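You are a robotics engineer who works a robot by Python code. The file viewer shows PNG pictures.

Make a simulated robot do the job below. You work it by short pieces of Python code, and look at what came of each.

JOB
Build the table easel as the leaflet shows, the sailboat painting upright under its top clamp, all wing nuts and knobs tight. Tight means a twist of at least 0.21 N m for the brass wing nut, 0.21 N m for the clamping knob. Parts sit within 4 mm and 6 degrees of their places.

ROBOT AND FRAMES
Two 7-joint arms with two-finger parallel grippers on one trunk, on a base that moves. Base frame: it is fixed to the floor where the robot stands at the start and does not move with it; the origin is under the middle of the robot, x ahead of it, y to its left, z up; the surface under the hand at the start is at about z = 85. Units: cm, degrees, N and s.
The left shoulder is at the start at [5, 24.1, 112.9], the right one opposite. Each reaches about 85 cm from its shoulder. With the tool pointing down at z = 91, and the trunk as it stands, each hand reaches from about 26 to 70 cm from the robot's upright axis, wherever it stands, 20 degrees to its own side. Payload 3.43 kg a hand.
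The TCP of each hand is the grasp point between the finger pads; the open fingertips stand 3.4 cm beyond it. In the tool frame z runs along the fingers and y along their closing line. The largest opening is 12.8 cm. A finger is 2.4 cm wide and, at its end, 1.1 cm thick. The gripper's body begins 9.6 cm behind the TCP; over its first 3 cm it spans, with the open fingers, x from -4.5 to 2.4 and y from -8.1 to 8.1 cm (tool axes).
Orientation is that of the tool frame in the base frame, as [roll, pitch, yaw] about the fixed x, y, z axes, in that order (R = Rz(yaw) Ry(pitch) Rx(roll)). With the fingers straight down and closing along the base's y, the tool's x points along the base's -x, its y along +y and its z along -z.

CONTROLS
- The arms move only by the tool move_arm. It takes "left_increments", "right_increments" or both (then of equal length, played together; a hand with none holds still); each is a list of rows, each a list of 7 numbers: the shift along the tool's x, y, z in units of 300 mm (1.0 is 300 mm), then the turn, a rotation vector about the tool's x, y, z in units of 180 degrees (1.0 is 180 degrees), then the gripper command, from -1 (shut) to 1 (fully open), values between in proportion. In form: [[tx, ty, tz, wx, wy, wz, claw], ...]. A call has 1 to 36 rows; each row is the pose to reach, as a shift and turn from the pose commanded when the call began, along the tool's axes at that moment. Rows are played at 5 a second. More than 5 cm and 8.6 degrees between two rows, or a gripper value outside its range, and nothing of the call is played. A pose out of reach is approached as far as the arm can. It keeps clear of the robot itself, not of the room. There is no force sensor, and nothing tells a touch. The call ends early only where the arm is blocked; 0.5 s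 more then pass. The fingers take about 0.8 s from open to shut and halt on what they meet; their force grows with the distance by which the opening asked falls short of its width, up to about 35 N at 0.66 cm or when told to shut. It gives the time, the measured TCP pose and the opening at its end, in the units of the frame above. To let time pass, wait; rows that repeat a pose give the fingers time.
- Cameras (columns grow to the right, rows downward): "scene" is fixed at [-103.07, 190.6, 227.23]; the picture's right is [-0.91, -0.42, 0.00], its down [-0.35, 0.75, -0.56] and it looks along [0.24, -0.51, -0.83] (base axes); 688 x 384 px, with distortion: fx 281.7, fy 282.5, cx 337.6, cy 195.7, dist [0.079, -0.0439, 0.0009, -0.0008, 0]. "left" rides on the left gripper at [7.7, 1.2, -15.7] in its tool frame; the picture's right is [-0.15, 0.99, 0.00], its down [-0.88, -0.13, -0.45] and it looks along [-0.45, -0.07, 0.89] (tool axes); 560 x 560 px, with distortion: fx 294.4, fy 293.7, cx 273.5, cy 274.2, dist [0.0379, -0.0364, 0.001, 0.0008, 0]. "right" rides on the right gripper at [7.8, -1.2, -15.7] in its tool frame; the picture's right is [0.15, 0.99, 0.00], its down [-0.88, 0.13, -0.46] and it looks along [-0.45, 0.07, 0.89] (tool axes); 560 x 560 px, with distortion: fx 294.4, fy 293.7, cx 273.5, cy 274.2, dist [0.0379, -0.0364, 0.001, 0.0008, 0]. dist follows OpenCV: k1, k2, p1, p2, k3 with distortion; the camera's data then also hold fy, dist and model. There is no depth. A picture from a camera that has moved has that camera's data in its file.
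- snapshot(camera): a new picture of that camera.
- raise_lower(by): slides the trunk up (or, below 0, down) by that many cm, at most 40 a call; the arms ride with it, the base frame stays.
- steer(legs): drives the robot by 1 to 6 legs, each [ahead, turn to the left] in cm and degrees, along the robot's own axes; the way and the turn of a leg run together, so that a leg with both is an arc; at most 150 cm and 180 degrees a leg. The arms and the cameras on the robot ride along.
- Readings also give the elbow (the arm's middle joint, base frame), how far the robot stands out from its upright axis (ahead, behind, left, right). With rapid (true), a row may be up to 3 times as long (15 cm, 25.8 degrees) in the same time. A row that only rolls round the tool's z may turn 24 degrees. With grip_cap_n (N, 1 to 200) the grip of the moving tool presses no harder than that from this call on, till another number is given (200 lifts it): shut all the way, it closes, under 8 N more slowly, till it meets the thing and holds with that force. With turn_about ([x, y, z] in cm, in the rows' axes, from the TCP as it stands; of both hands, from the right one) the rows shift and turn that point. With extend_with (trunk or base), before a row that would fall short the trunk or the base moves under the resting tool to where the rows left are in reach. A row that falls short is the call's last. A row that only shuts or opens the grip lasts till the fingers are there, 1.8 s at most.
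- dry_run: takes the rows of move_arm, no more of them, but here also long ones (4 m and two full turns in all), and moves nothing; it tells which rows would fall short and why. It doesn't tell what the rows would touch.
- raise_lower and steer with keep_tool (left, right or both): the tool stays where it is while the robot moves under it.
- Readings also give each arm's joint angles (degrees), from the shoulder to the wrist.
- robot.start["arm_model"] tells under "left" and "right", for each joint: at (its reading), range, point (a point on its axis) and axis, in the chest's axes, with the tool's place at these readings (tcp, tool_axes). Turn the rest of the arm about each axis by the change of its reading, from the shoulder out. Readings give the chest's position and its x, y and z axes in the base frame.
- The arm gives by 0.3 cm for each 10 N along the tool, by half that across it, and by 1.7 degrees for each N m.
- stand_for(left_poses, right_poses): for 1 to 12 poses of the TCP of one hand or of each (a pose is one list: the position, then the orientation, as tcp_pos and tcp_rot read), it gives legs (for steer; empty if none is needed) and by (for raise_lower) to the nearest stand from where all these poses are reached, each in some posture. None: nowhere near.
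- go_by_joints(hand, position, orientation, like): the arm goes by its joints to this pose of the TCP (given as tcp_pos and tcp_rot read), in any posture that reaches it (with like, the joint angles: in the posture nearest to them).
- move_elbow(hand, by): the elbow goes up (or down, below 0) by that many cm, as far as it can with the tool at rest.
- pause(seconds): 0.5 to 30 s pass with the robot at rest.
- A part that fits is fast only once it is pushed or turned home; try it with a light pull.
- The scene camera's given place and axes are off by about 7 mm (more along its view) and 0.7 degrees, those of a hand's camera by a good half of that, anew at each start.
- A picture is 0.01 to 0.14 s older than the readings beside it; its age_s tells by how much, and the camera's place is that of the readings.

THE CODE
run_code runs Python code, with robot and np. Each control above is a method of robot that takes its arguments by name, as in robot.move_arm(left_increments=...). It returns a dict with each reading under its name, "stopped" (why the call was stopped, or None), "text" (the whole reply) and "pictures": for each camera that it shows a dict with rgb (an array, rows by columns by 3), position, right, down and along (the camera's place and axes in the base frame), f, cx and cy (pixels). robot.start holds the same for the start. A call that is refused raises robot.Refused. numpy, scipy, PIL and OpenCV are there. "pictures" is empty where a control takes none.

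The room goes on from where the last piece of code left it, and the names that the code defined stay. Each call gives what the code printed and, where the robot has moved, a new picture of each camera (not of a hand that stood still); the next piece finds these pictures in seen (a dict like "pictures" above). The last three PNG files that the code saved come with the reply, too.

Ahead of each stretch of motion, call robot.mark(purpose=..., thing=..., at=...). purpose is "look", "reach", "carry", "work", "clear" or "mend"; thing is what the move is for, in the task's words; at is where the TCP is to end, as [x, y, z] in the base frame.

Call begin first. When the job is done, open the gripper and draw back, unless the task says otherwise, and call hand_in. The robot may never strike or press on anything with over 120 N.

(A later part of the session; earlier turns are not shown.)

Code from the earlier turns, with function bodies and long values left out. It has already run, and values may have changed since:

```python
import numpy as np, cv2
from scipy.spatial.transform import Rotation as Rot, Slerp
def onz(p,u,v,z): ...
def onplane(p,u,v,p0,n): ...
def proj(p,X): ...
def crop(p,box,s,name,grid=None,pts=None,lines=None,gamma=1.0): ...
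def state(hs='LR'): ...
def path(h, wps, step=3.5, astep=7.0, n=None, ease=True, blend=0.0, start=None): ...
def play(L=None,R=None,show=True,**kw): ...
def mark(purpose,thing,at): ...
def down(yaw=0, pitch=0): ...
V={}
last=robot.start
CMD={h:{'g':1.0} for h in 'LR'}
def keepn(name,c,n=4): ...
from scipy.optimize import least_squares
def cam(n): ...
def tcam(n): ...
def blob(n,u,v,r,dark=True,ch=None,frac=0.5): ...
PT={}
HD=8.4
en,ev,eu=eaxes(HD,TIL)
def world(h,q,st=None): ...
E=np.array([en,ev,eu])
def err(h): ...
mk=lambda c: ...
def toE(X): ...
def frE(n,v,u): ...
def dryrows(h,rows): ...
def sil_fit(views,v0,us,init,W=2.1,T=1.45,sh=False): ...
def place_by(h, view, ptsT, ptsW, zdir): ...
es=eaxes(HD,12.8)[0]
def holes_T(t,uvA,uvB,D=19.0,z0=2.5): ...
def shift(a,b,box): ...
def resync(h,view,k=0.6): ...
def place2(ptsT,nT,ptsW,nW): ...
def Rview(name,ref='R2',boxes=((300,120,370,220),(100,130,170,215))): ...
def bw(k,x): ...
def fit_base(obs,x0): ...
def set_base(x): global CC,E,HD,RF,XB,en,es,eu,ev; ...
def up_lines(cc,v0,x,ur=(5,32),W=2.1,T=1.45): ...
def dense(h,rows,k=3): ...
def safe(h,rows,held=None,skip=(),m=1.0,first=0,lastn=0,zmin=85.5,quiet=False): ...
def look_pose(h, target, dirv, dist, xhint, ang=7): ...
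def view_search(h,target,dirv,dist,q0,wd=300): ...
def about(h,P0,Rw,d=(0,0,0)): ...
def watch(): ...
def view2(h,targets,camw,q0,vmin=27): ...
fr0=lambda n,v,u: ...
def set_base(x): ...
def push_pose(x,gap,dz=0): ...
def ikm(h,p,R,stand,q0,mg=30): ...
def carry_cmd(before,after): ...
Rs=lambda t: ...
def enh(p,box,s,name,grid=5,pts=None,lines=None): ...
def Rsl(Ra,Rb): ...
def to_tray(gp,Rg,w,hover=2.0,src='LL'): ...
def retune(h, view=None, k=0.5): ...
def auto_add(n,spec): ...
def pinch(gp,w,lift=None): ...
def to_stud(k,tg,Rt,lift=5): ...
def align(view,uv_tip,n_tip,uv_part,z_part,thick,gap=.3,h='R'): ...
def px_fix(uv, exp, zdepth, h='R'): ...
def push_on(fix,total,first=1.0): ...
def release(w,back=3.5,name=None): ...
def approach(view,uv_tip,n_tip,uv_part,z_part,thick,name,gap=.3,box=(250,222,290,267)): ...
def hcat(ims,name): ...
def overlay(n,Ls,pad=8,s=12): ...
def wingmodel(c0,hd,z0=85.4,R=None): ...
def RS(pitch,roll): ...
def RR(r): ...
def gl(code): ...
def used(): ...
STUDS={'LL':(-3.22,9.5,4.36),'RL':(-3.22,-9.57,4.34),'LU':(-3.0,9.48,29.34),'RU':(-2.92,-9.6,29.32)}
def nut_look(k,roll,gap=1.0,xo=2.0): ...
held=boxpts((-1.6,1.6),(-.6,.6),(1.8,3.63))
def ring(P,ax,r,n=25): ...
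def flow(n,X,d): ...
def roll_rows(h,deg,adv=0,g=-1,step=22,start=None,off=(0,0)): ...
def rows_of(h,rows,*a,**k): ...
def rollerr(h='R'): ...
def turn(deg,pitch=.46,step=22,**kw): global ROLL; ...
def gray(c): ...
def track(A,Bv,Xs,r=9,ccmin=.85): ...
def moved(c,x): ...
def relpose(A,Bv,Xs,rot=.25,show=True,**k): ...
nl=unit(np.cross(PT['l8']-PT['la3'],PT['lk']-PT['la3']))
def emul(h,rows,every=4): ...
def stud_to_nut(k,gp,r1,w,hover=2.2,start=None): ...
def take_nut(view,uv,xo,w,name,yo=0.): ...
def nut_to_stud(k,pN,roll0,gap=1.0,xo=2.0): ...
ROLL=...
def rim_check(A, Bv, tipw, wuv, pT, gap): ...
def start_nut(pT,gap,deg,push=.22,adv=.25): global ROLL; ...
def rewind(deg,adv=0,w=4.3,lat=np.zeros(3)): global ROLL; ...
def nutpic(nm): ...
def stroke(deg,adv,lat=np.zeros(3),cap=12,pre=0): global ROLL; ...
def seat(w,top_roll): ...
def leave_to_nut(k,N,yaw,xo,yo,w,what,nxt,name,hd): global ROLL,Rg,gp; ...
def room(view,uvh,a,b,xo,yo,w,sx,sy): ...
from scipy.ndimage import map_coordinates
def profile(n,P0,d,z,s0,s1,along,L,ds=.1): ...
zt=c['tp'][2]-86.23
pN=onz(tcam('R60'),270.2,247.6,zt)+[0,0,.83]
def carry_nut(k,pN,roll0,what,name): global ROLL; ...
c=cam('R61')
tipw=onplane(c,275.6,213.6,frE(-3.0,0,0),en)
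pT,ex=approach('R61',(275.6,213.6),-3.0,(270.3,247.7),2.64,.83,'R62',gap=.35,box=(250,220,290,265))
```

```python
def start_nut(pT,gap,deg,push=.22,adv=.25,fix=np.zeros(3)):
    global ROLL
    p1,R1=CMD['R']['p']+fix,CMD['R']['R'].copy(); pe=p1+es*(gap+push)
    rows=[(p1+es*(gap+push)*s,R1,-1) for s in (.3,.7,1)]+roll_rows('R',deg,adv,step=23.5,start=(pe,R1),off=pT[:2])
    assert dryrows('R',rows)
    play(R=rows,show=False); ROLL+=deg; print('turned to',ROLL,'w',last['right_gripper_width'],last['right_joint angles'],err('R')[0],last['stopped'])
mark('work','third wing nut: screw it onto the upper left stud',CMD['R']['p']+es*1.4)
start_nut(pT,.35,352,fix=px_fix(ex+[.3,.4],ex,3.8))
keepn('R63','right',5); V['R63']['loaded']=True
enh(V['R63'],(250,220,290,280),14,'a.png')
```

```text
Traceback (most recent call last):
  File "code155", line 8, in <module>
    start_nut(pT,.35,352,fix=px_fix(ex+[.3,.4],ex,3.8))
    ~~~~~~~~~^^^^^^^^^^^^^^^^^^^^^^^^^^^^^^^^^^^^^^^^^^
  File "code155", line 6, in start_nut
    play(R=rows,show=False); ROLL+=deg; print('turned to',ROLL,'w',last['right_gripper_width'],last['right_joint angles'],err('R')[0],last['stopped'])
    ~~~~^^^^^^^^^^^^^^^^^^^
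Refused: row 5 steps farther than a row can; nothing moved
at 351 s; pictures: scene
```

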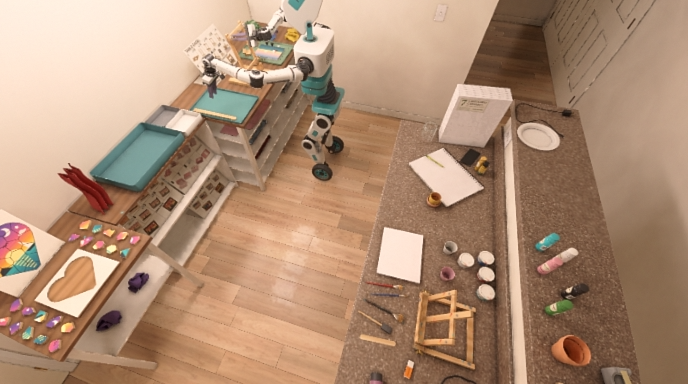

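```python
def start_nut(pT,gap,deg,push=.22,adv=.25,fix=np.zeros(3)):
    global ROLL
    p1,R1=CMD['R']['p']+fix,CMD['R']['R'].copy(); pe=p1+es*(gap+push)
    rows=[(p1+es*(gap+push)*s,R1,-1) for s in (.3,.7,1)]+roll_rows('R',deg,adv,step=min(23.5,57.3*.175/max(.01,np.hypot(*pT[:2]))),start=(pe,R1),off=pT[:2])
    assert dryrows('R',rows)
    play(R=rows,show=False); ROLL+=deg; print('turned to',ROLL,'w',last['right_gripper_width'],last['right_joint angles'],err('R')[0],last['stopped'])
print(ROLL,err('R'))
start_nut(pT,.35,352,fix=px_fix(ex+[.3,.4],ex,3.8))
keepn('R63','right',5); V['R63']['loaded']=True
enh(V['R63'],(250,220,290,280),14,'a.png')
```

```text
-245 (array([0.22, 0.23, 0.04]), array([ 0.  ,  0.03, -0.19]))
turned to 107 w 1.1 [65.2, -16.1, -46.3, 92.8, -19.1, -95.2, 150.0] [ 0.02  0.01 -0.01] None
means [186.4, 205.3, 189.3, 186.8, 180.3]
at 356 s; pictures: scene, right, a.png
```

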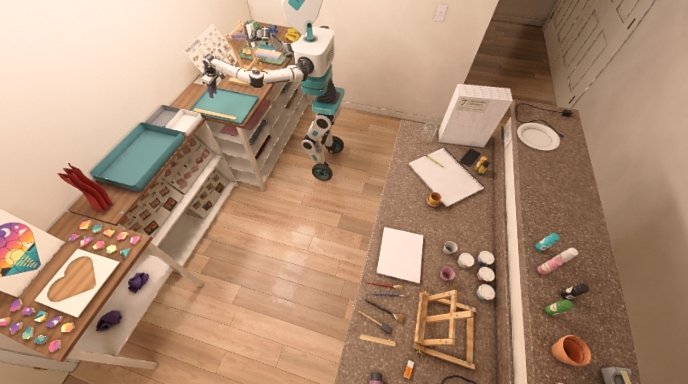

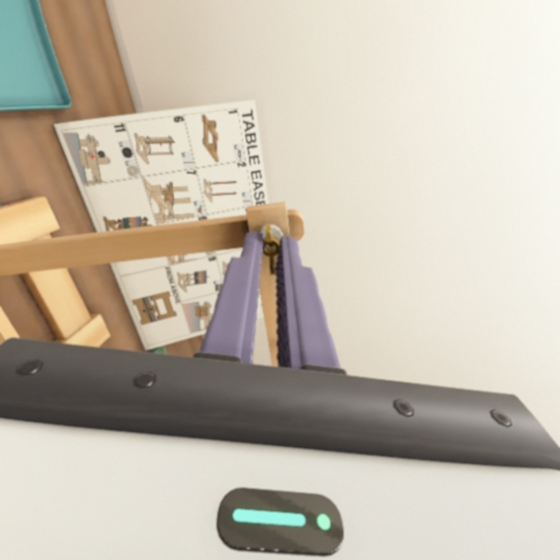

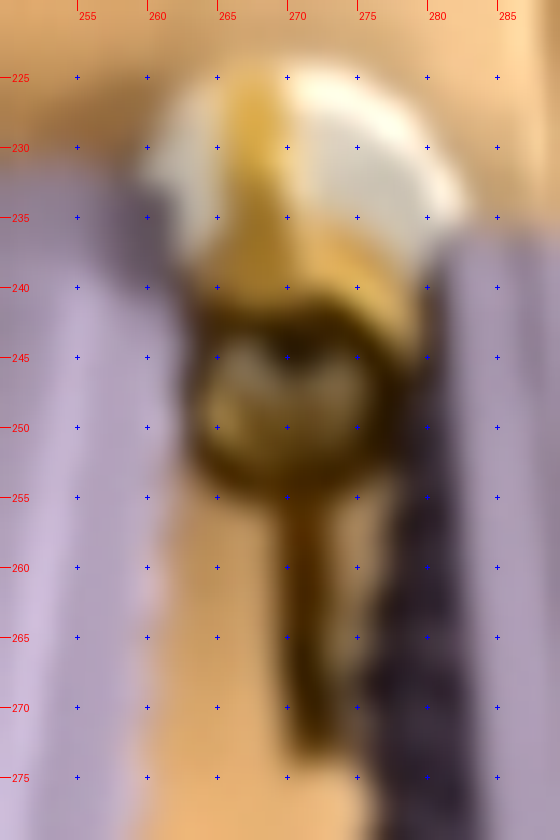

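```python
c=cam('R62')
XW=[onplane(c,*uv,PT['l8'],nl) for uv in [(132,174),(210,150),(158,166),(104,186),(182,316),(68,161),(178,214),(244,108)]]+[onz(c,74,146,87.5)]
d=relpose('R62','R63',XW,ccmin=.7); 
d1=relpose('R62','R61',XW,ccmin=.7)
for nm,cc in [('R61',d1),('R62',c),('R63',d)]:
    print(nm,'nut base',toE(cc['tp']+cc['tR']@pT))
wc=onplane(d1,274.7,209.3,tipw+es*1.1,es); tw=onplane(d1,275.6,213.6,frE(-3,0,0),en)
hcat([overlay(k,[ring(wc,es,.925),ring(wc+es*.42,es,.925),ring(tw,es,.2)],s=8,pad=22) for k in (d1,c,d)],'a.png')
P=[bw(k,XB) for k in ['bLi','bLo','bRi','bRo']]
for k,n in ((c,'t1.png'),(d,'t2.png')): crop(k['rgb'],(0,180,160,380),4,n,grid=20,pts=proj(k,P))
hcat(['t1.png','t2.png'],'b.png')
```

```text
R63 9 pts rms 0.07 corr [0.24 0.06 0.19] [-1.1   0.07  0.02] nut base [-2.21  8.83 29.37]
R61 9 pts rms 0.08 corr [ 0.17 -0.01  0.05] [ 0.02 -0.05  0.02] nut base [-3.55  7.32 28.42]
R61 nut base [-3.71  7.76 28.64]
R62 nut base [-3.25  9.44 29.39]
R63 nut base [-2.37  9.29 29.52]
at 356 s; pictures: t1.png, t2.png, b.png
```

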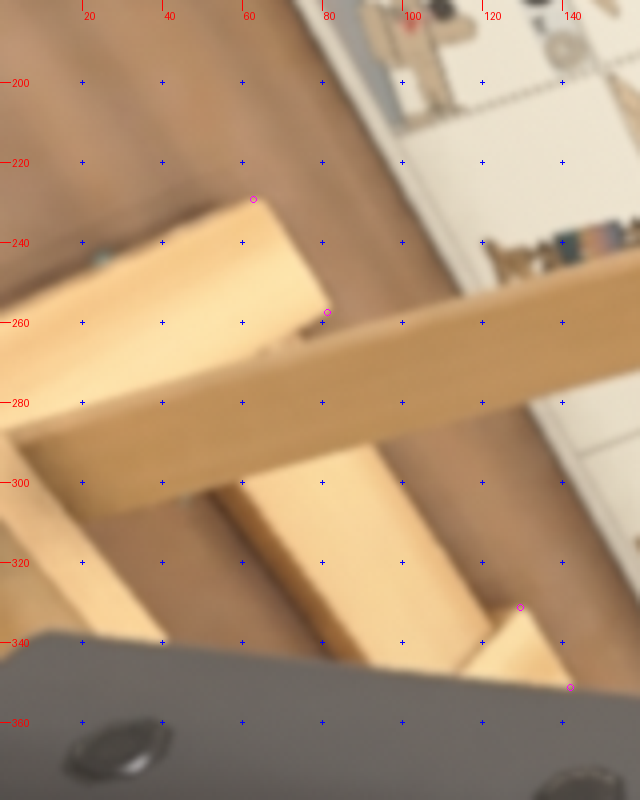

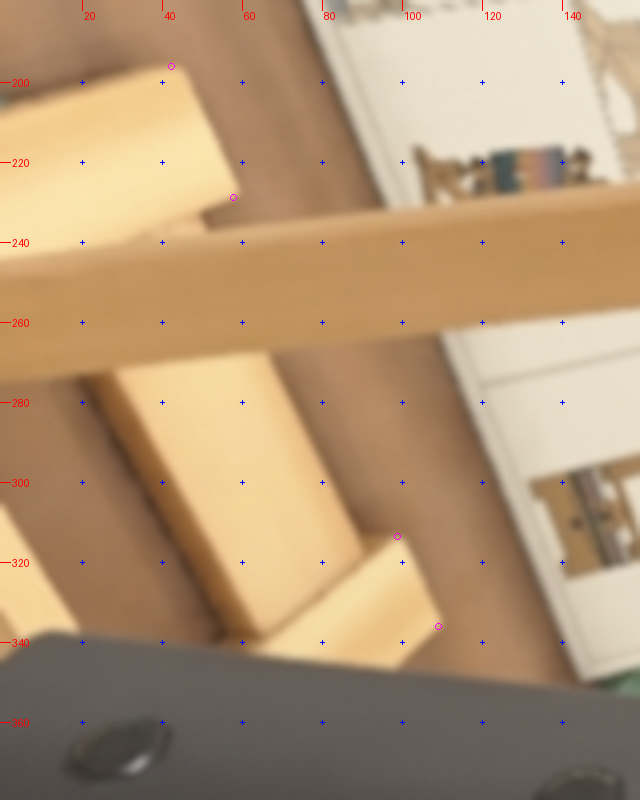

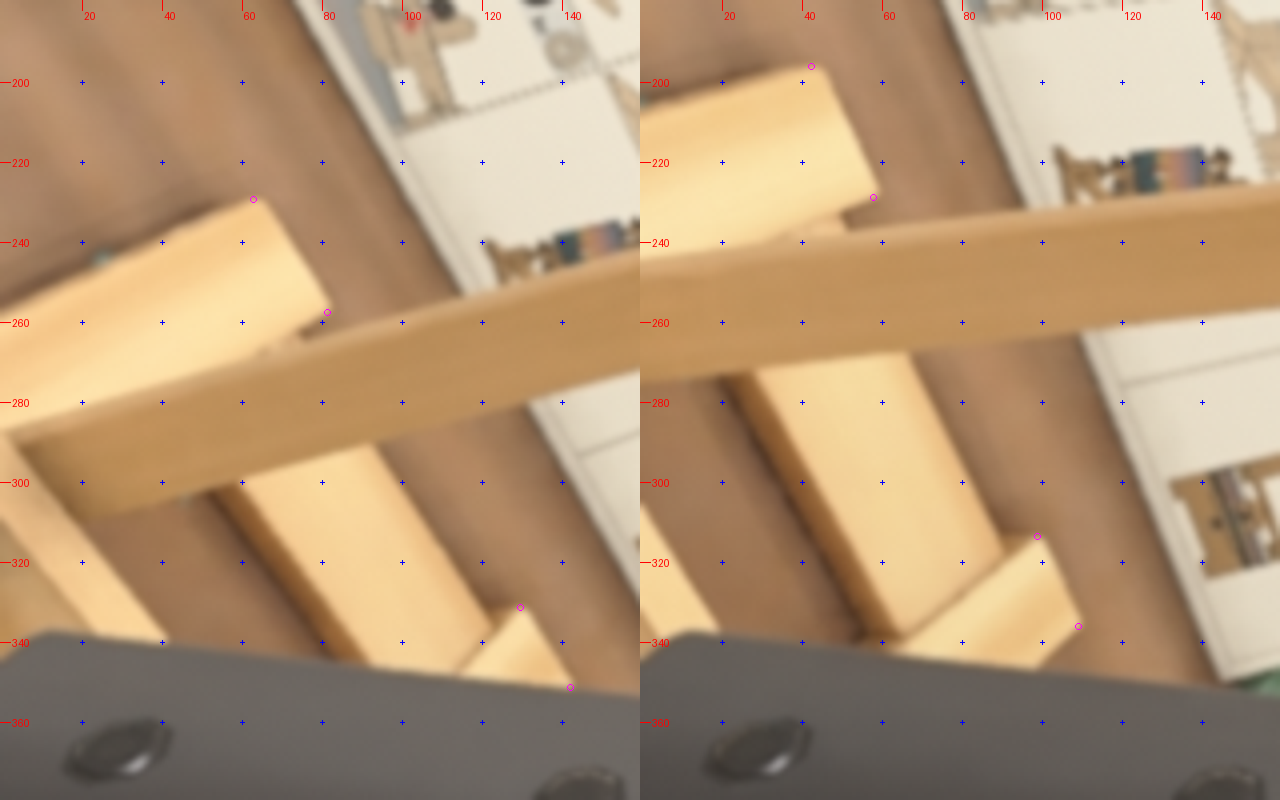

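View /workdir/runs/start0/a.png

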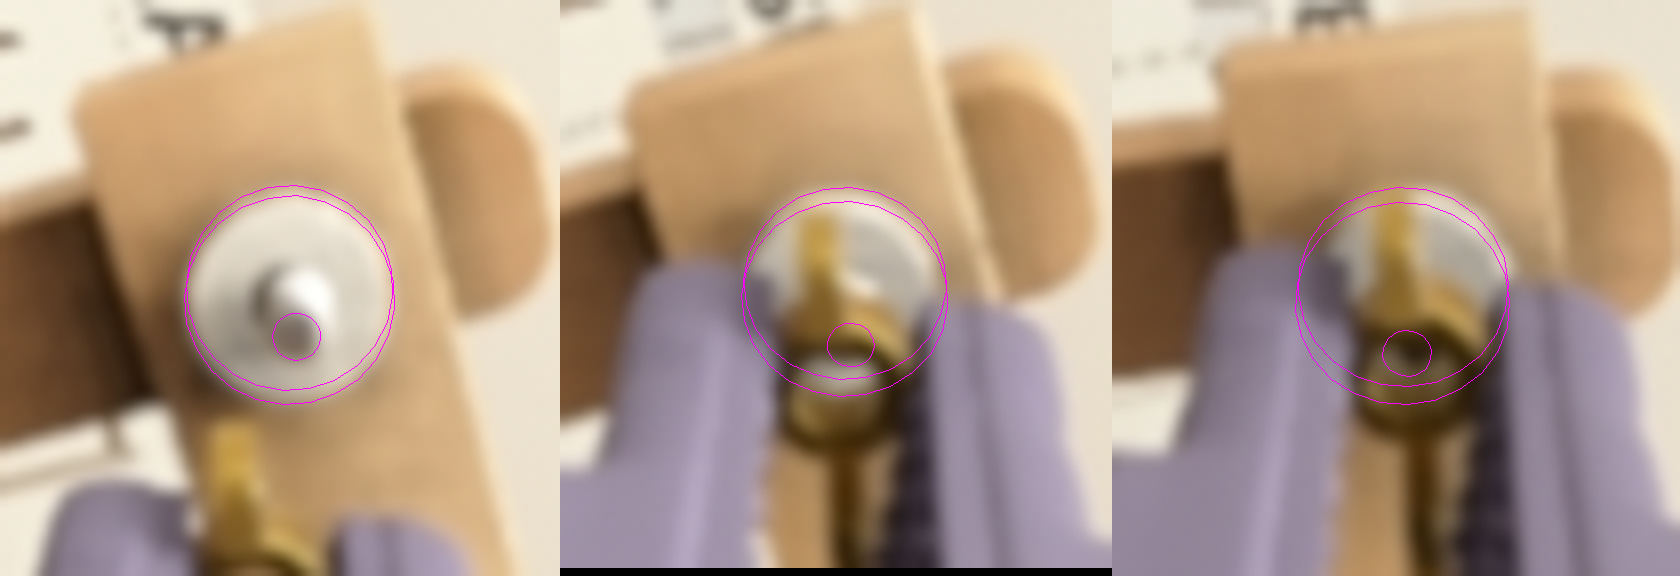

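```python
print(rollerr(),err('R'))
for n in ['R61','R62','R63']:
    c=cam(n); print(n,np.degrees(Rot.from_matrix(RS(77.2,0).T@c['tR']).as_rotvec()),V[n]['age_s'])
p,R,_=world('R',np.array(last['right_joint angles'])); print(np.degrees(Rot.from_matrix(RS(77.2,0).T@R).as_rotvec()))
p,R,_=world('R',np.array([109.3, 4.6, -91.6, 98.4, 32.1, -91.6, -151.9])); print(np.degrees(Rot.from_matrix(RS(77.2,0).T@R).as_rotvec()))
for X,uv,cc in track('R62','R63',XW,ccmin=.7): print(proj(cam('R63'),[X])[0],uv-proj(cam('R63'),[X])[0],round(cc,2))
```

```text
0.06040746961852066 (array([ 0.02,  0.01, -0.01]), array([ 0.06,  0.32, -0.01]))
R61 [  0.26   0.1  114.93] 0.068
R62 [  0.18  -0.06 115.  ] 0.071
R63 [  0.2    0.14 107.  ] 0.088
[  0.11   0.19 106.99]
[  0.15   0.1  114.91]
[127.45 152.24] [-1.58 -2.38] 1.0
[212.14 139.88] [-0.61 -0.7 ] 0.99
[156.   148.05] [-1.18 -1.81] 0.99
[ 95.91 160.35] [-1.93 -2.85] 1.0
[160.59 305.44] [-3.91 -0.88] 1.0
[ 60.83 128.75] [-1.98 -3.86] 1.0
[170.36 200.34] [-1.94 -1.15] 0.99
[252.33 102.87] [0.26 0.06] 0.99
[ 69.45 114.07] [-1.77 -3.87] 0.97
at 356 s; pictures: none, as the robot has not moved
```

```python
def wood(c):
    r=c['rgb'].astype(np.float32); s=(r[...,0]-r[...,2])/(r[...,0]+1); return cv2.GaussianBlur(np.clip(s,.1,.3),(0,0),1.0)
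def dense_rel(a,b,P,fn=wood,x0=np.zeros(6),rot=1.0):
    fa,fb=fn(a),fn(b); ua=proj(a,P); va=map_coordinates(fa,[ua[:,1],ua[:,0]],order=1)
    def f(x):
        ub=proj(moved(b,x),P); return np.r_[(map_coordinates(fb,[ub[:,1],ub[:,0]],order=1)-va)/.02,np.degrees(x[3:])/rot]
    s=least_squares(f,x0,loss='soft_l1',x_scale=[.1,.1,.1,.002,.002,.002],diff_step=None,jac='3-point'); d=moved(b,s.x)
    print('corr',E@s.x[:3],np.degrees(E@s.x[3:]),'rms %.2f'%np.sqrt(np.mean(s.fun**2))); return d
def seg_pts(A,Bp,nrm,w=.35,step=.15):
    L=np.linalg.norm(Bp-A); return np.array([A+(Bp-A)*t+nrm*o for t in np.linspace(0,1,int(L/step)+2) for o in np.linspace(-w,w,9)])
P=np.vstack([seg_pts(frE(-.9,11.55,28.3),frE(-.9,11.55,30.7),ev,.5),seg_pts(frE(-1.2,10.6,30.8),frE(-1.2,11.4,30.8),eu),
 seg_pts(frE(.6,10.4,14),frE(.7,10.5,26),ev,.5,.4),seg_pts(frE(-.4,8.4,12),frE(-.3,8.4,25),ev,.4,.4),seg_pts(frE(.3,9,32.2),frE(.3,10,32.2),eu,.5)])
c=cam('R62'); crop(V['R62'],(60,180,320,300),6,'a.png',grid=20,pts=proj(c,P[::3]))
d=dense_rel(c,cam('R63'),P); print('nut base in easel',toE(c['tp']+c['tR']@pT),toE(d['tp']+d['tR']@pT))
```

```text
corr [-0.22  0.09  0.03] [-1.3  -0.47  2.81] rms 1.33
nut base in easel [-3.25  9.44 29.39] [-2.86  9.33 29.35]
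at 356 s; pictures: a.png
```

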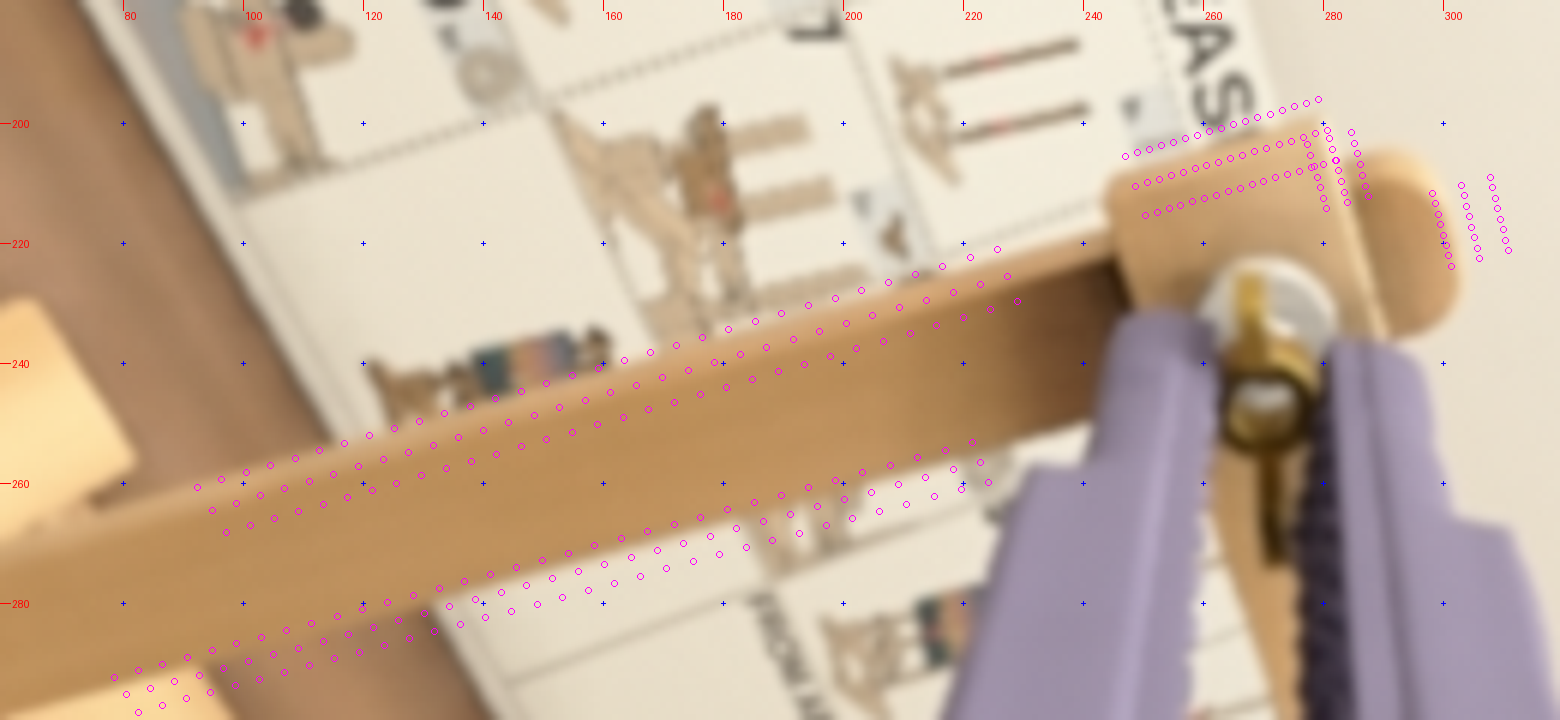

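```python
mark('mend','third wing nut: ease the push',CMD['R']['p']-es*.5)
p1,R1=CMD['R']['p'].copy(),CMD['R']['R'].copy()
play(R=[(p1-es*s,R1,-1) for s in (.25,.5)],show=False); print(err('R'))
keepn('R64','right',6); V['R64']['loaded']=True
d3=relpose('R62','R63',XW,ccmin=.7,rot=1); d4=relpose('R62','R64',XW,ccmin=.7,rot=1)
for nm,cc in [('R63',d3),('R64',d4)]: print(nm,'nut base',toE(cc['tp']+cc['tR']@pT))
print('tip at rest',toE(tw))
enh(V['R63'],(255,218,287,262),16,'t1.png'); enh(V['R64'],(255,218,287,262),16,'t2.png'); hcat(['t1.png','t2.png'],'a.png')
hcat([overlay(k,[ring(wc,es,.925),ring(wc+es*.42,es,.925),ring(tw,es,.2)],s=10,pad=12) for k in (cam('R62'),d3,d4)],'b.png')
for nm,box in [('end',(243,198,306,226)),('upr',(150,215,245,260))]: print(nm,shift(V['R63'],V['R64'],box))
```

```text
(array([0.08, 0.03, 0.06]), array([-0.18,  0.14,  0.08]))
means [192.9, 205.3, 178.6, 201.4, 199.3, 180.9]
R63 9 pts rms 0.07 corr [0.19 0.05 0.12] [-1.11 -0.05  0.03] nut base [-2.26  8.82 29.3 ]
R64 9 pts rms 0.12 corr [ 0.23  0.08 -0.03] [-0.01  0.07 -0.13] nut base [-2.69  8.87 29.2 ]
R63 nut base [-2.42  9.29 29.45]
R64 nut base [-2.84  9.33 29.36]
tip at rest [-3.    9.43 29.49]
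end (array([ 0.81, -0.16], dtype=float32), 0.984)
upr (array([1.63, 0.35], dtype=float32), 0.956)
at 357 s; pictures: scene, right, t2.png, a.png, b.png
```

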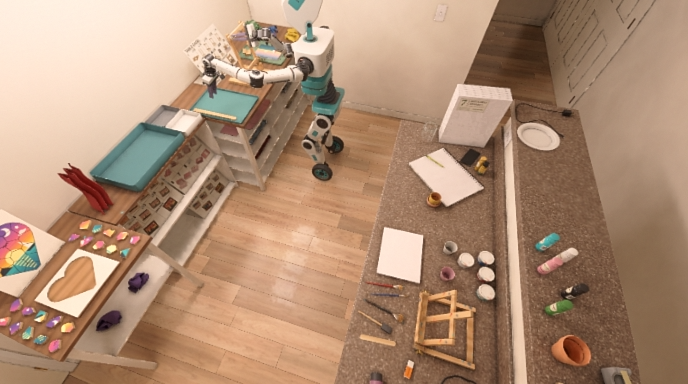

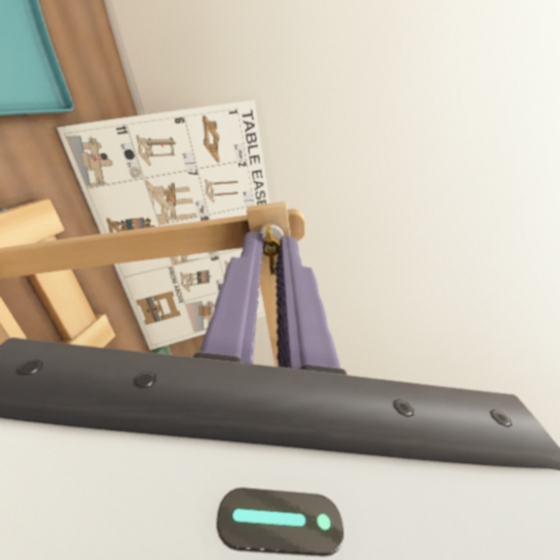

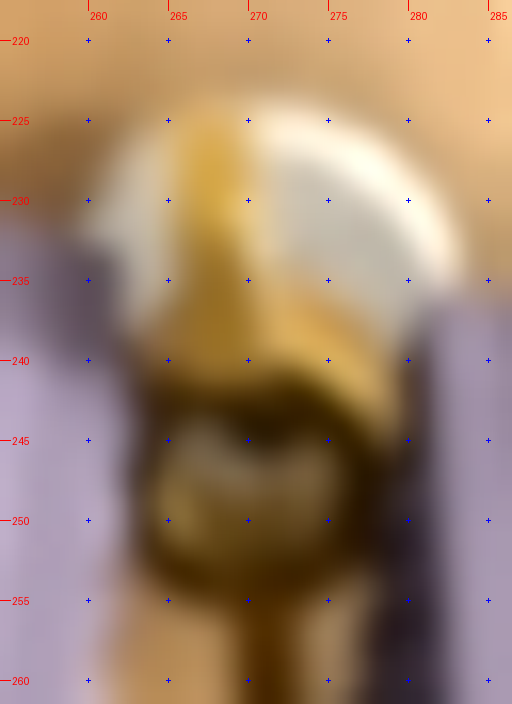

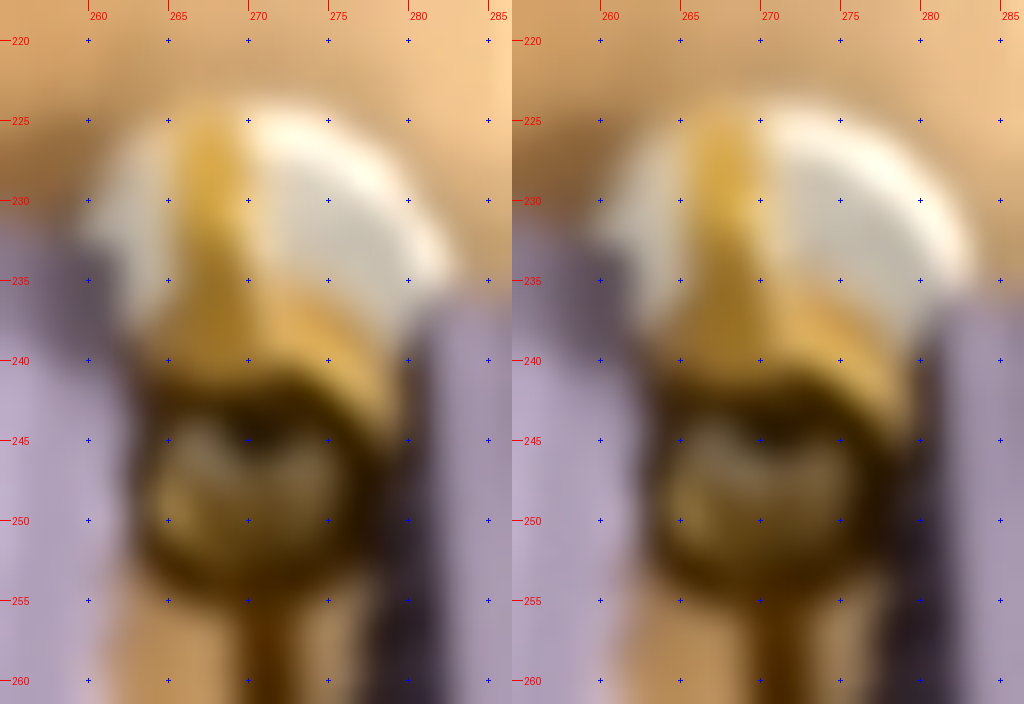

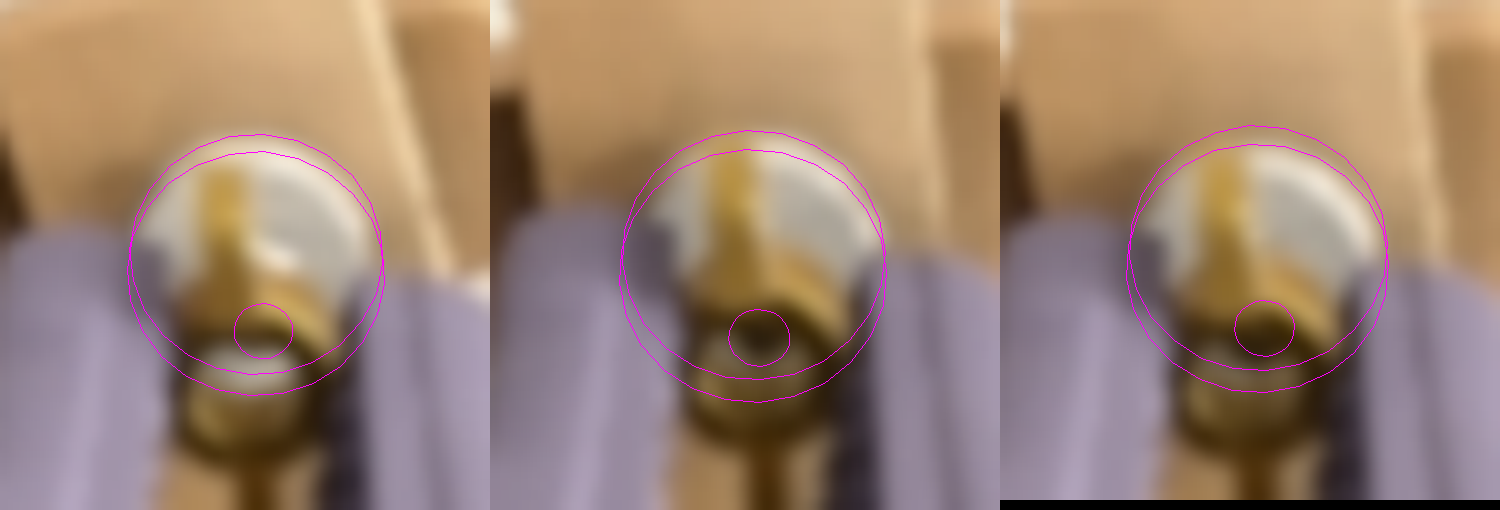

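```python
mark('mend','third wing nut: turn back to find the thread',CMD['R']['p']+es*.28)
p1,R1=CMD['R']['p']+eu*.04+ev*.02,CMD['R']['R'].copy()
rows=roll_rows('R',-357,.28,step=20.4,start=(p1,R1),off=pT[:2])
assert dryrows('R',rows); play(R=rows,show=False); ROLL-=357; print(err('R'),last['right_joint angles'])
keepn('R65','right',6); V['R65']['loaded']=True
d5=relpose('R62','R65',XW,ccmin=.7,rot=1); print('nut base',toE(d5['tp']+d5['tR']@pT))
enh(V['R65'],(255,218,287,262),16,'t2.png'); hcat(['t1.png','t2.png'],'a.png')
hcat([overlay(k,[ring(wc,es,.925),ring(wc+es*.42,es,.925),ring(tw,es,.2)],s=10,pad=12) for k in (d4,d5)],'b.png')
```

```text
Traceback (most recent call last):
  File "code161", line 4, in <module>
    assert dryrows('R',rows); play(R=rows,show=False); ROLL-=357; print(err('R'),last['right_joint angles'])
                              ~~~~^^^^^^^^^^^^^^^^^^^
Refused: row 1 steps farther than a row can; nothing moved
at 357 s; pictures: scene
```

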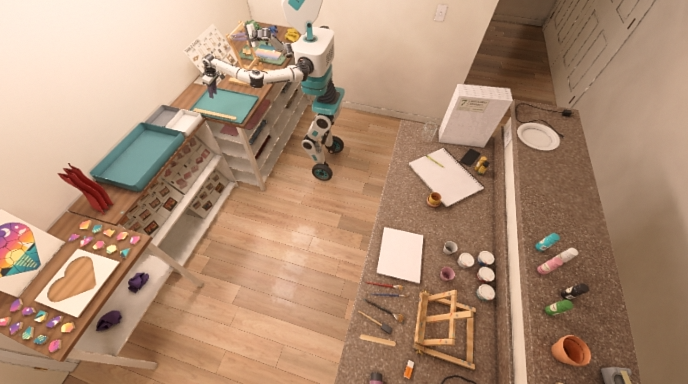

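```python
rows=[(p1,R1,-1)]+roll_rows('R',-357,.28,step=20.4,start=(p1,R1),off=pT[:2])
assert dryrows('R',rows); play(R=rows,show=False); ROLL-=357; print(err('R'),last['right_joint angles'])
keepn('R65','right',6); V['R65']['loaded']=True
d5=relpose('R62','R65',XW,ccmin=.7,rot=1); print('nut base',toE(d5['tp']+d5['tR']@pT))
enh(V['R65'],(255,218,287,262),16,'t2.png'); hcat(['t1.png','t2.png'],'a.png')
hcat([overlay(k,[ring(wc,es,.925),ring(wc+es*.42,es,.925),ring(tw,es,.2)],s=10,pad=12) for k in (d4,d5)],'b.png')
```

```text
(array([0.07, 0.13, 0.14]), array([ 0.15,  0.09, -0.12])) [138.5, -7.0, -120.7, 92.8, 57.6, -67.3, -135.9]
means [191.6, 191.3, 198.2, 201.0, 172.9, 194.2]
R65 9 pts rms 0.06 corr [ 0.2  -0.05  0.01] [-0.03  0.16  0.08] nut base [-2.43  8.86 29.33]
nut base [-2.59  9.31 29.51]
at 362 s; pictures: scene, right, t2.png, a.png, b.png
```

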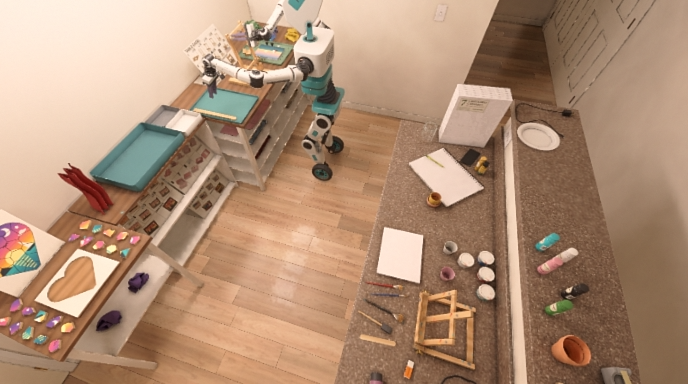

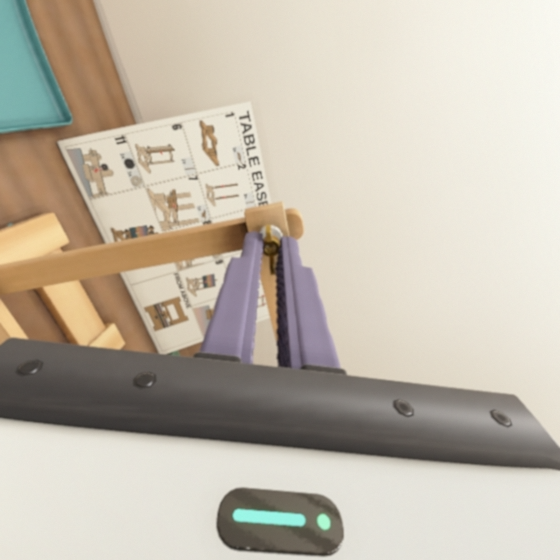

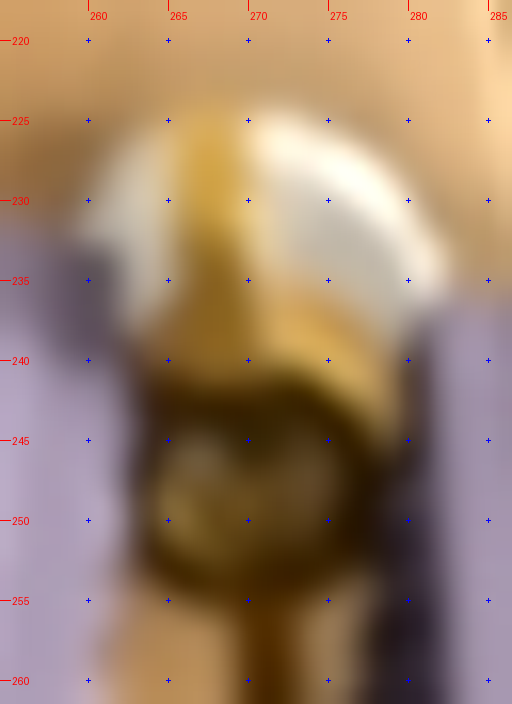

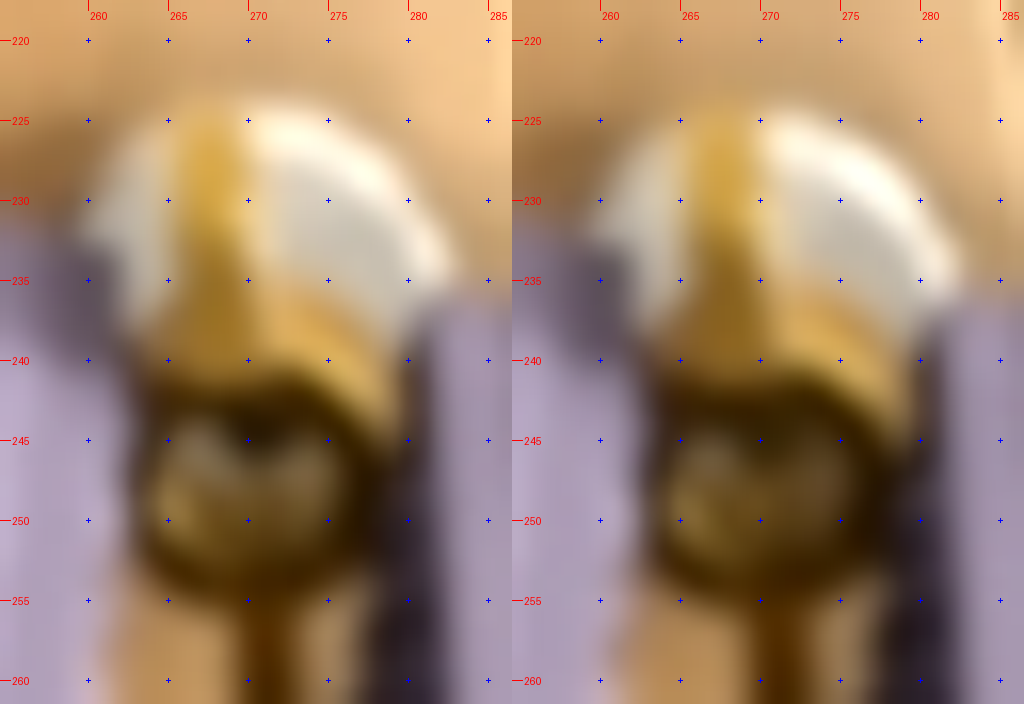

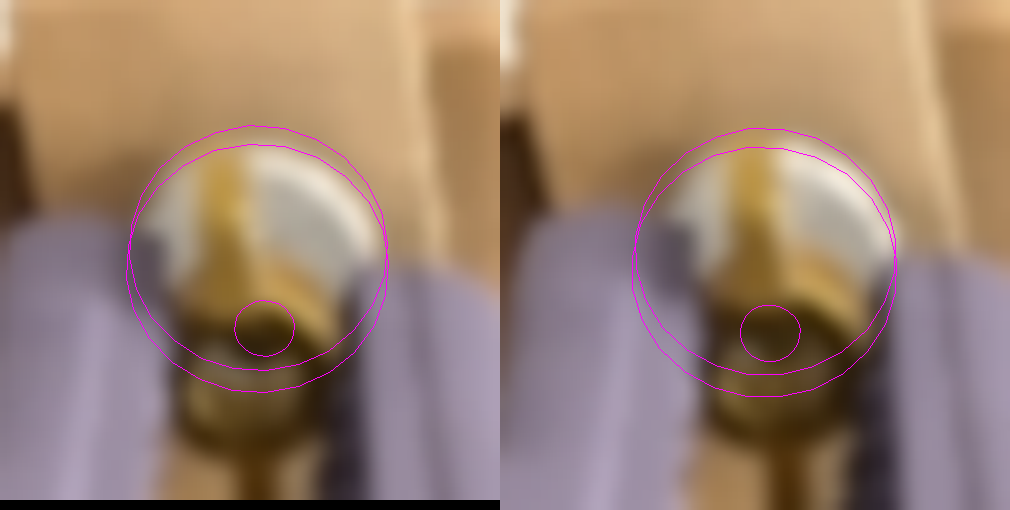

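```python
mark('work','third wing nut: screw it onto the upper left stud',CMD['R']['p']+es*.8)
rows=roll_rows('R',360,.13,step=20.4,off=pT[:2])
assert dryrows('R',rows); play(R=rows,show=False); ROLL+=360; print(err('R'),last['right_joint angles'])
keepn('R66','right',6); V['R66']['loaded']=True
d6=relpose('R62','R66',XW,ccmin=.7,rot=1); print('nut base',toE(d6['tp']+d6['tR']@pT))
enh(V['R66'],(255,218,287,262),16,'t1.png'); hcat(['t2.png','t1.png'],'a.png')
```

```text
(array([0.06, 0.11, 0.05]), array([ 0.23, -0.2 , -0.1 ])) [64.6, -16.4, -46.2, 93.0, -20.0, -94.9, 152.9]
means [176.9, 181.2, 185.4, 186.1, 196.2, 193.2]
R66 9 pts rms 0.07 corr [ 0.14  0.01 -0.  ] [-0.01  0.06  0.06] nut base [-2.37  8.84 29.26]
nut base [-2.53  9.3  29.44]
at 367 s; pictures: scene, t1.png, a.png
```

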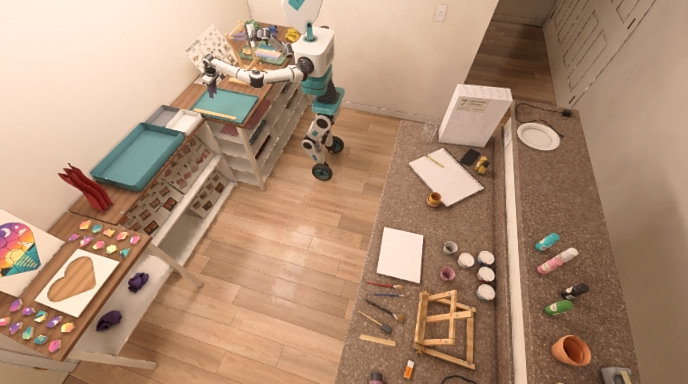

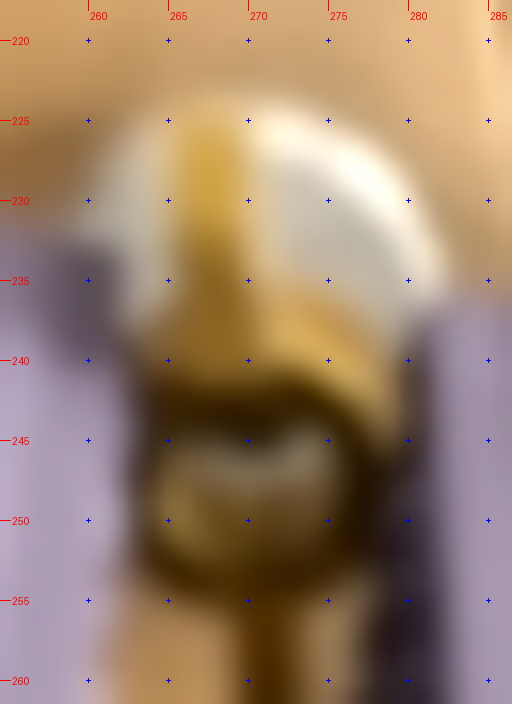

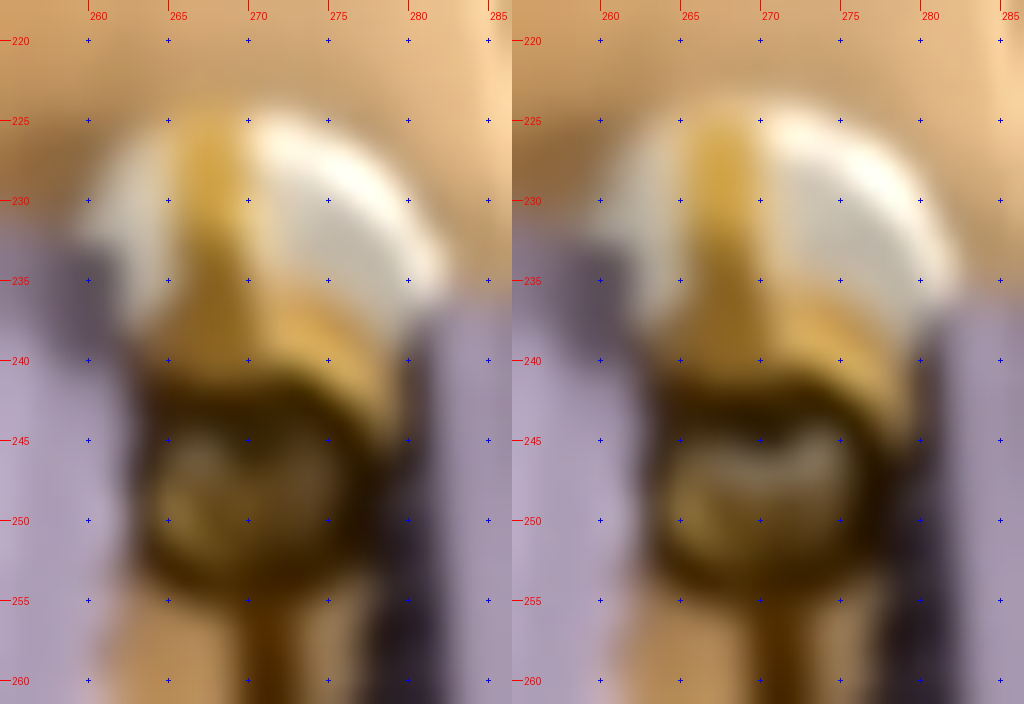

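```python
rl=(bw('railLi',XB)+bw('railLo',XB))/2; fw=np.array([np.cos(np.radians(HD)),np.sin(np.radians(HD)),0]); lf=np.array([-fw[1],fw[0],0]); print(rl)
pp=rl+fw*2.6
RH=down(HD-90,45); print(RH)
cT=np.array([1.2,0,3.4]); pH=pp-RH@cT; print(pH)
Rs_=Rsl(CMD['L']['R'],RH)
rowsL=path('L',[([40,58,101],Rs_(.6),-1),(pH+[0,1.5,4],RH,-1),(pH+[0,0,.8],RH,-1)],blend=.8,astep=8)
print(len(rowsL),safe('L',rowsL,skip=('railL',))); q=emul('L',rowsL,3); print(world('L',q)[2].round(0))
print(last['left_joint angles'])
```

```text
[36.12 35.01 87.14]
[[-0.11  0.99  0.11]
 [ 0.7   0.15 -0.7 ]
 [-0.71  0.   -0.71]]
[38.45 36.94 90.39]
clearance 0.8 at sockL row 15 of 16, lowest 87.9 NOT OK
16 False
[ 42.8  74.6 105.6] [107.  55. -98.  62.  95. -82.   6.] 0.0 elbow [  6.  72. 123.]
[ 41.6  67.3 103.6] [103.  62. -95.  78. 103. -74.  -8.] 0.0 elbow [  3.  74. 121.]
[ 40.3  60.  101.6] [ 96.  64. -91.  85. 112. -68. -27.] 0.0 elbow [  2.  74. 119.]
[39.5 51.2 98.7] [ 89.  60. -90.  90. 118. -62. -42.] 0.0 elbow [  4.  73. 117.]
[38.7 41.6 95.5] [ 83.  51. -88.  90. 121. -58. -56.] 0.0 elbow [  8.  71. 115.]
[38.4 36.9 91.2] [ 77.  45. -89.  88. 120. -54. -61.] 0.0 elbow [ 10.  69. 112.]
[[ -8.  39. 117.]
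 [ -9.  45. 117.]
 [ -4.  53. 116.]
 [ 10.  69. 112.]
 [ 19.  65. 111.]
 [ 36.  53. 108.]
 [ 36.  50. 104.]]
[107.4, 53.0, -98.7, 58.4, 94.3, -83.1, 6.7]
at 367 s; pictures: none, as the robot has not moved
```

```python
pp=rl+fw*2.0; pH=pp-RH@cT
rowsR=roll_rows('R',-360,-.33,step=20.4,off=pT[:2])
rowsL=path('L',[([40,58,101],Rs_(.6),-1),(pH+[0,1.5,4],RH,-1),(pH+[0,0,.7],RH,-1)],blend=.8,astep=8,n=len(rowsR))
print(len(rowsL),len(rowsR))
if safe('L',rowsL,skip=('railL',)) and dryrows('R',rowsR):
    mark('reach','easel base, to hold it down',pH)
    play(L=rowsL,R=rowsR,show=False); ROLL-=360; state(); print(err('L'),err('R'))
    keepn('L30','left',4); keepn('R67','right',4); V['R67']['loaded']=True
    c=cam('L30'); crop(V['L30'],(150,150,400,350),5,'a.png',grid=20,pts=proj(c,[pp,bw('railLi',XB),bw('railLo',XB),bw('sLfo',XB),bw('railRo',XB),bw('railRi',XB),frE(*STUDS['LL'])]))
```

```text
18 18
clearance 1.3 at sockL row 17 of 18, lowest 87.8 OK
L pos [37.85 36.9  91.09] rot [-179.8   45.1   99. ] w 0.0 | meas-cmd [-0.    0.05 -0.  ] [-0.12  0.12 -0.03] 
   q [77.9, 46.4, -89.5, 89.8, 120.5, -53.4, -60.9] elbow [9.97, 69.23, 112.31]
R pos [ 46.38  36.04 122.07] rot [103.8 -19.3  94. ] w 1.1 | meas-cmd [ 0.11  0.11 -0.06] [-0.2   0.18 -0.21] 
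   q [139.3, -7.2, -121.0, 93.0, 58.3, -67.1, -135.9] elbow [17.45, 5.75, 139.82]
t 372.8 stopped None base [-10.61, 20.54, 8.1] chest [-10.59, 20.64, 117.24]
(array([ 0.01,  0.05, -0.  ]), array([-0.09,  0.14, -0.06])) (array([ 0.13,  0.1 , -0.03]), array([-0.12,  0.21, -0.24]))
means [160.7, 148.7, 141.3, 134.1]
means [193.6, 187.7, 198.7, 207.0]
at 373 s; pictures: scene, right, left, a.png
```

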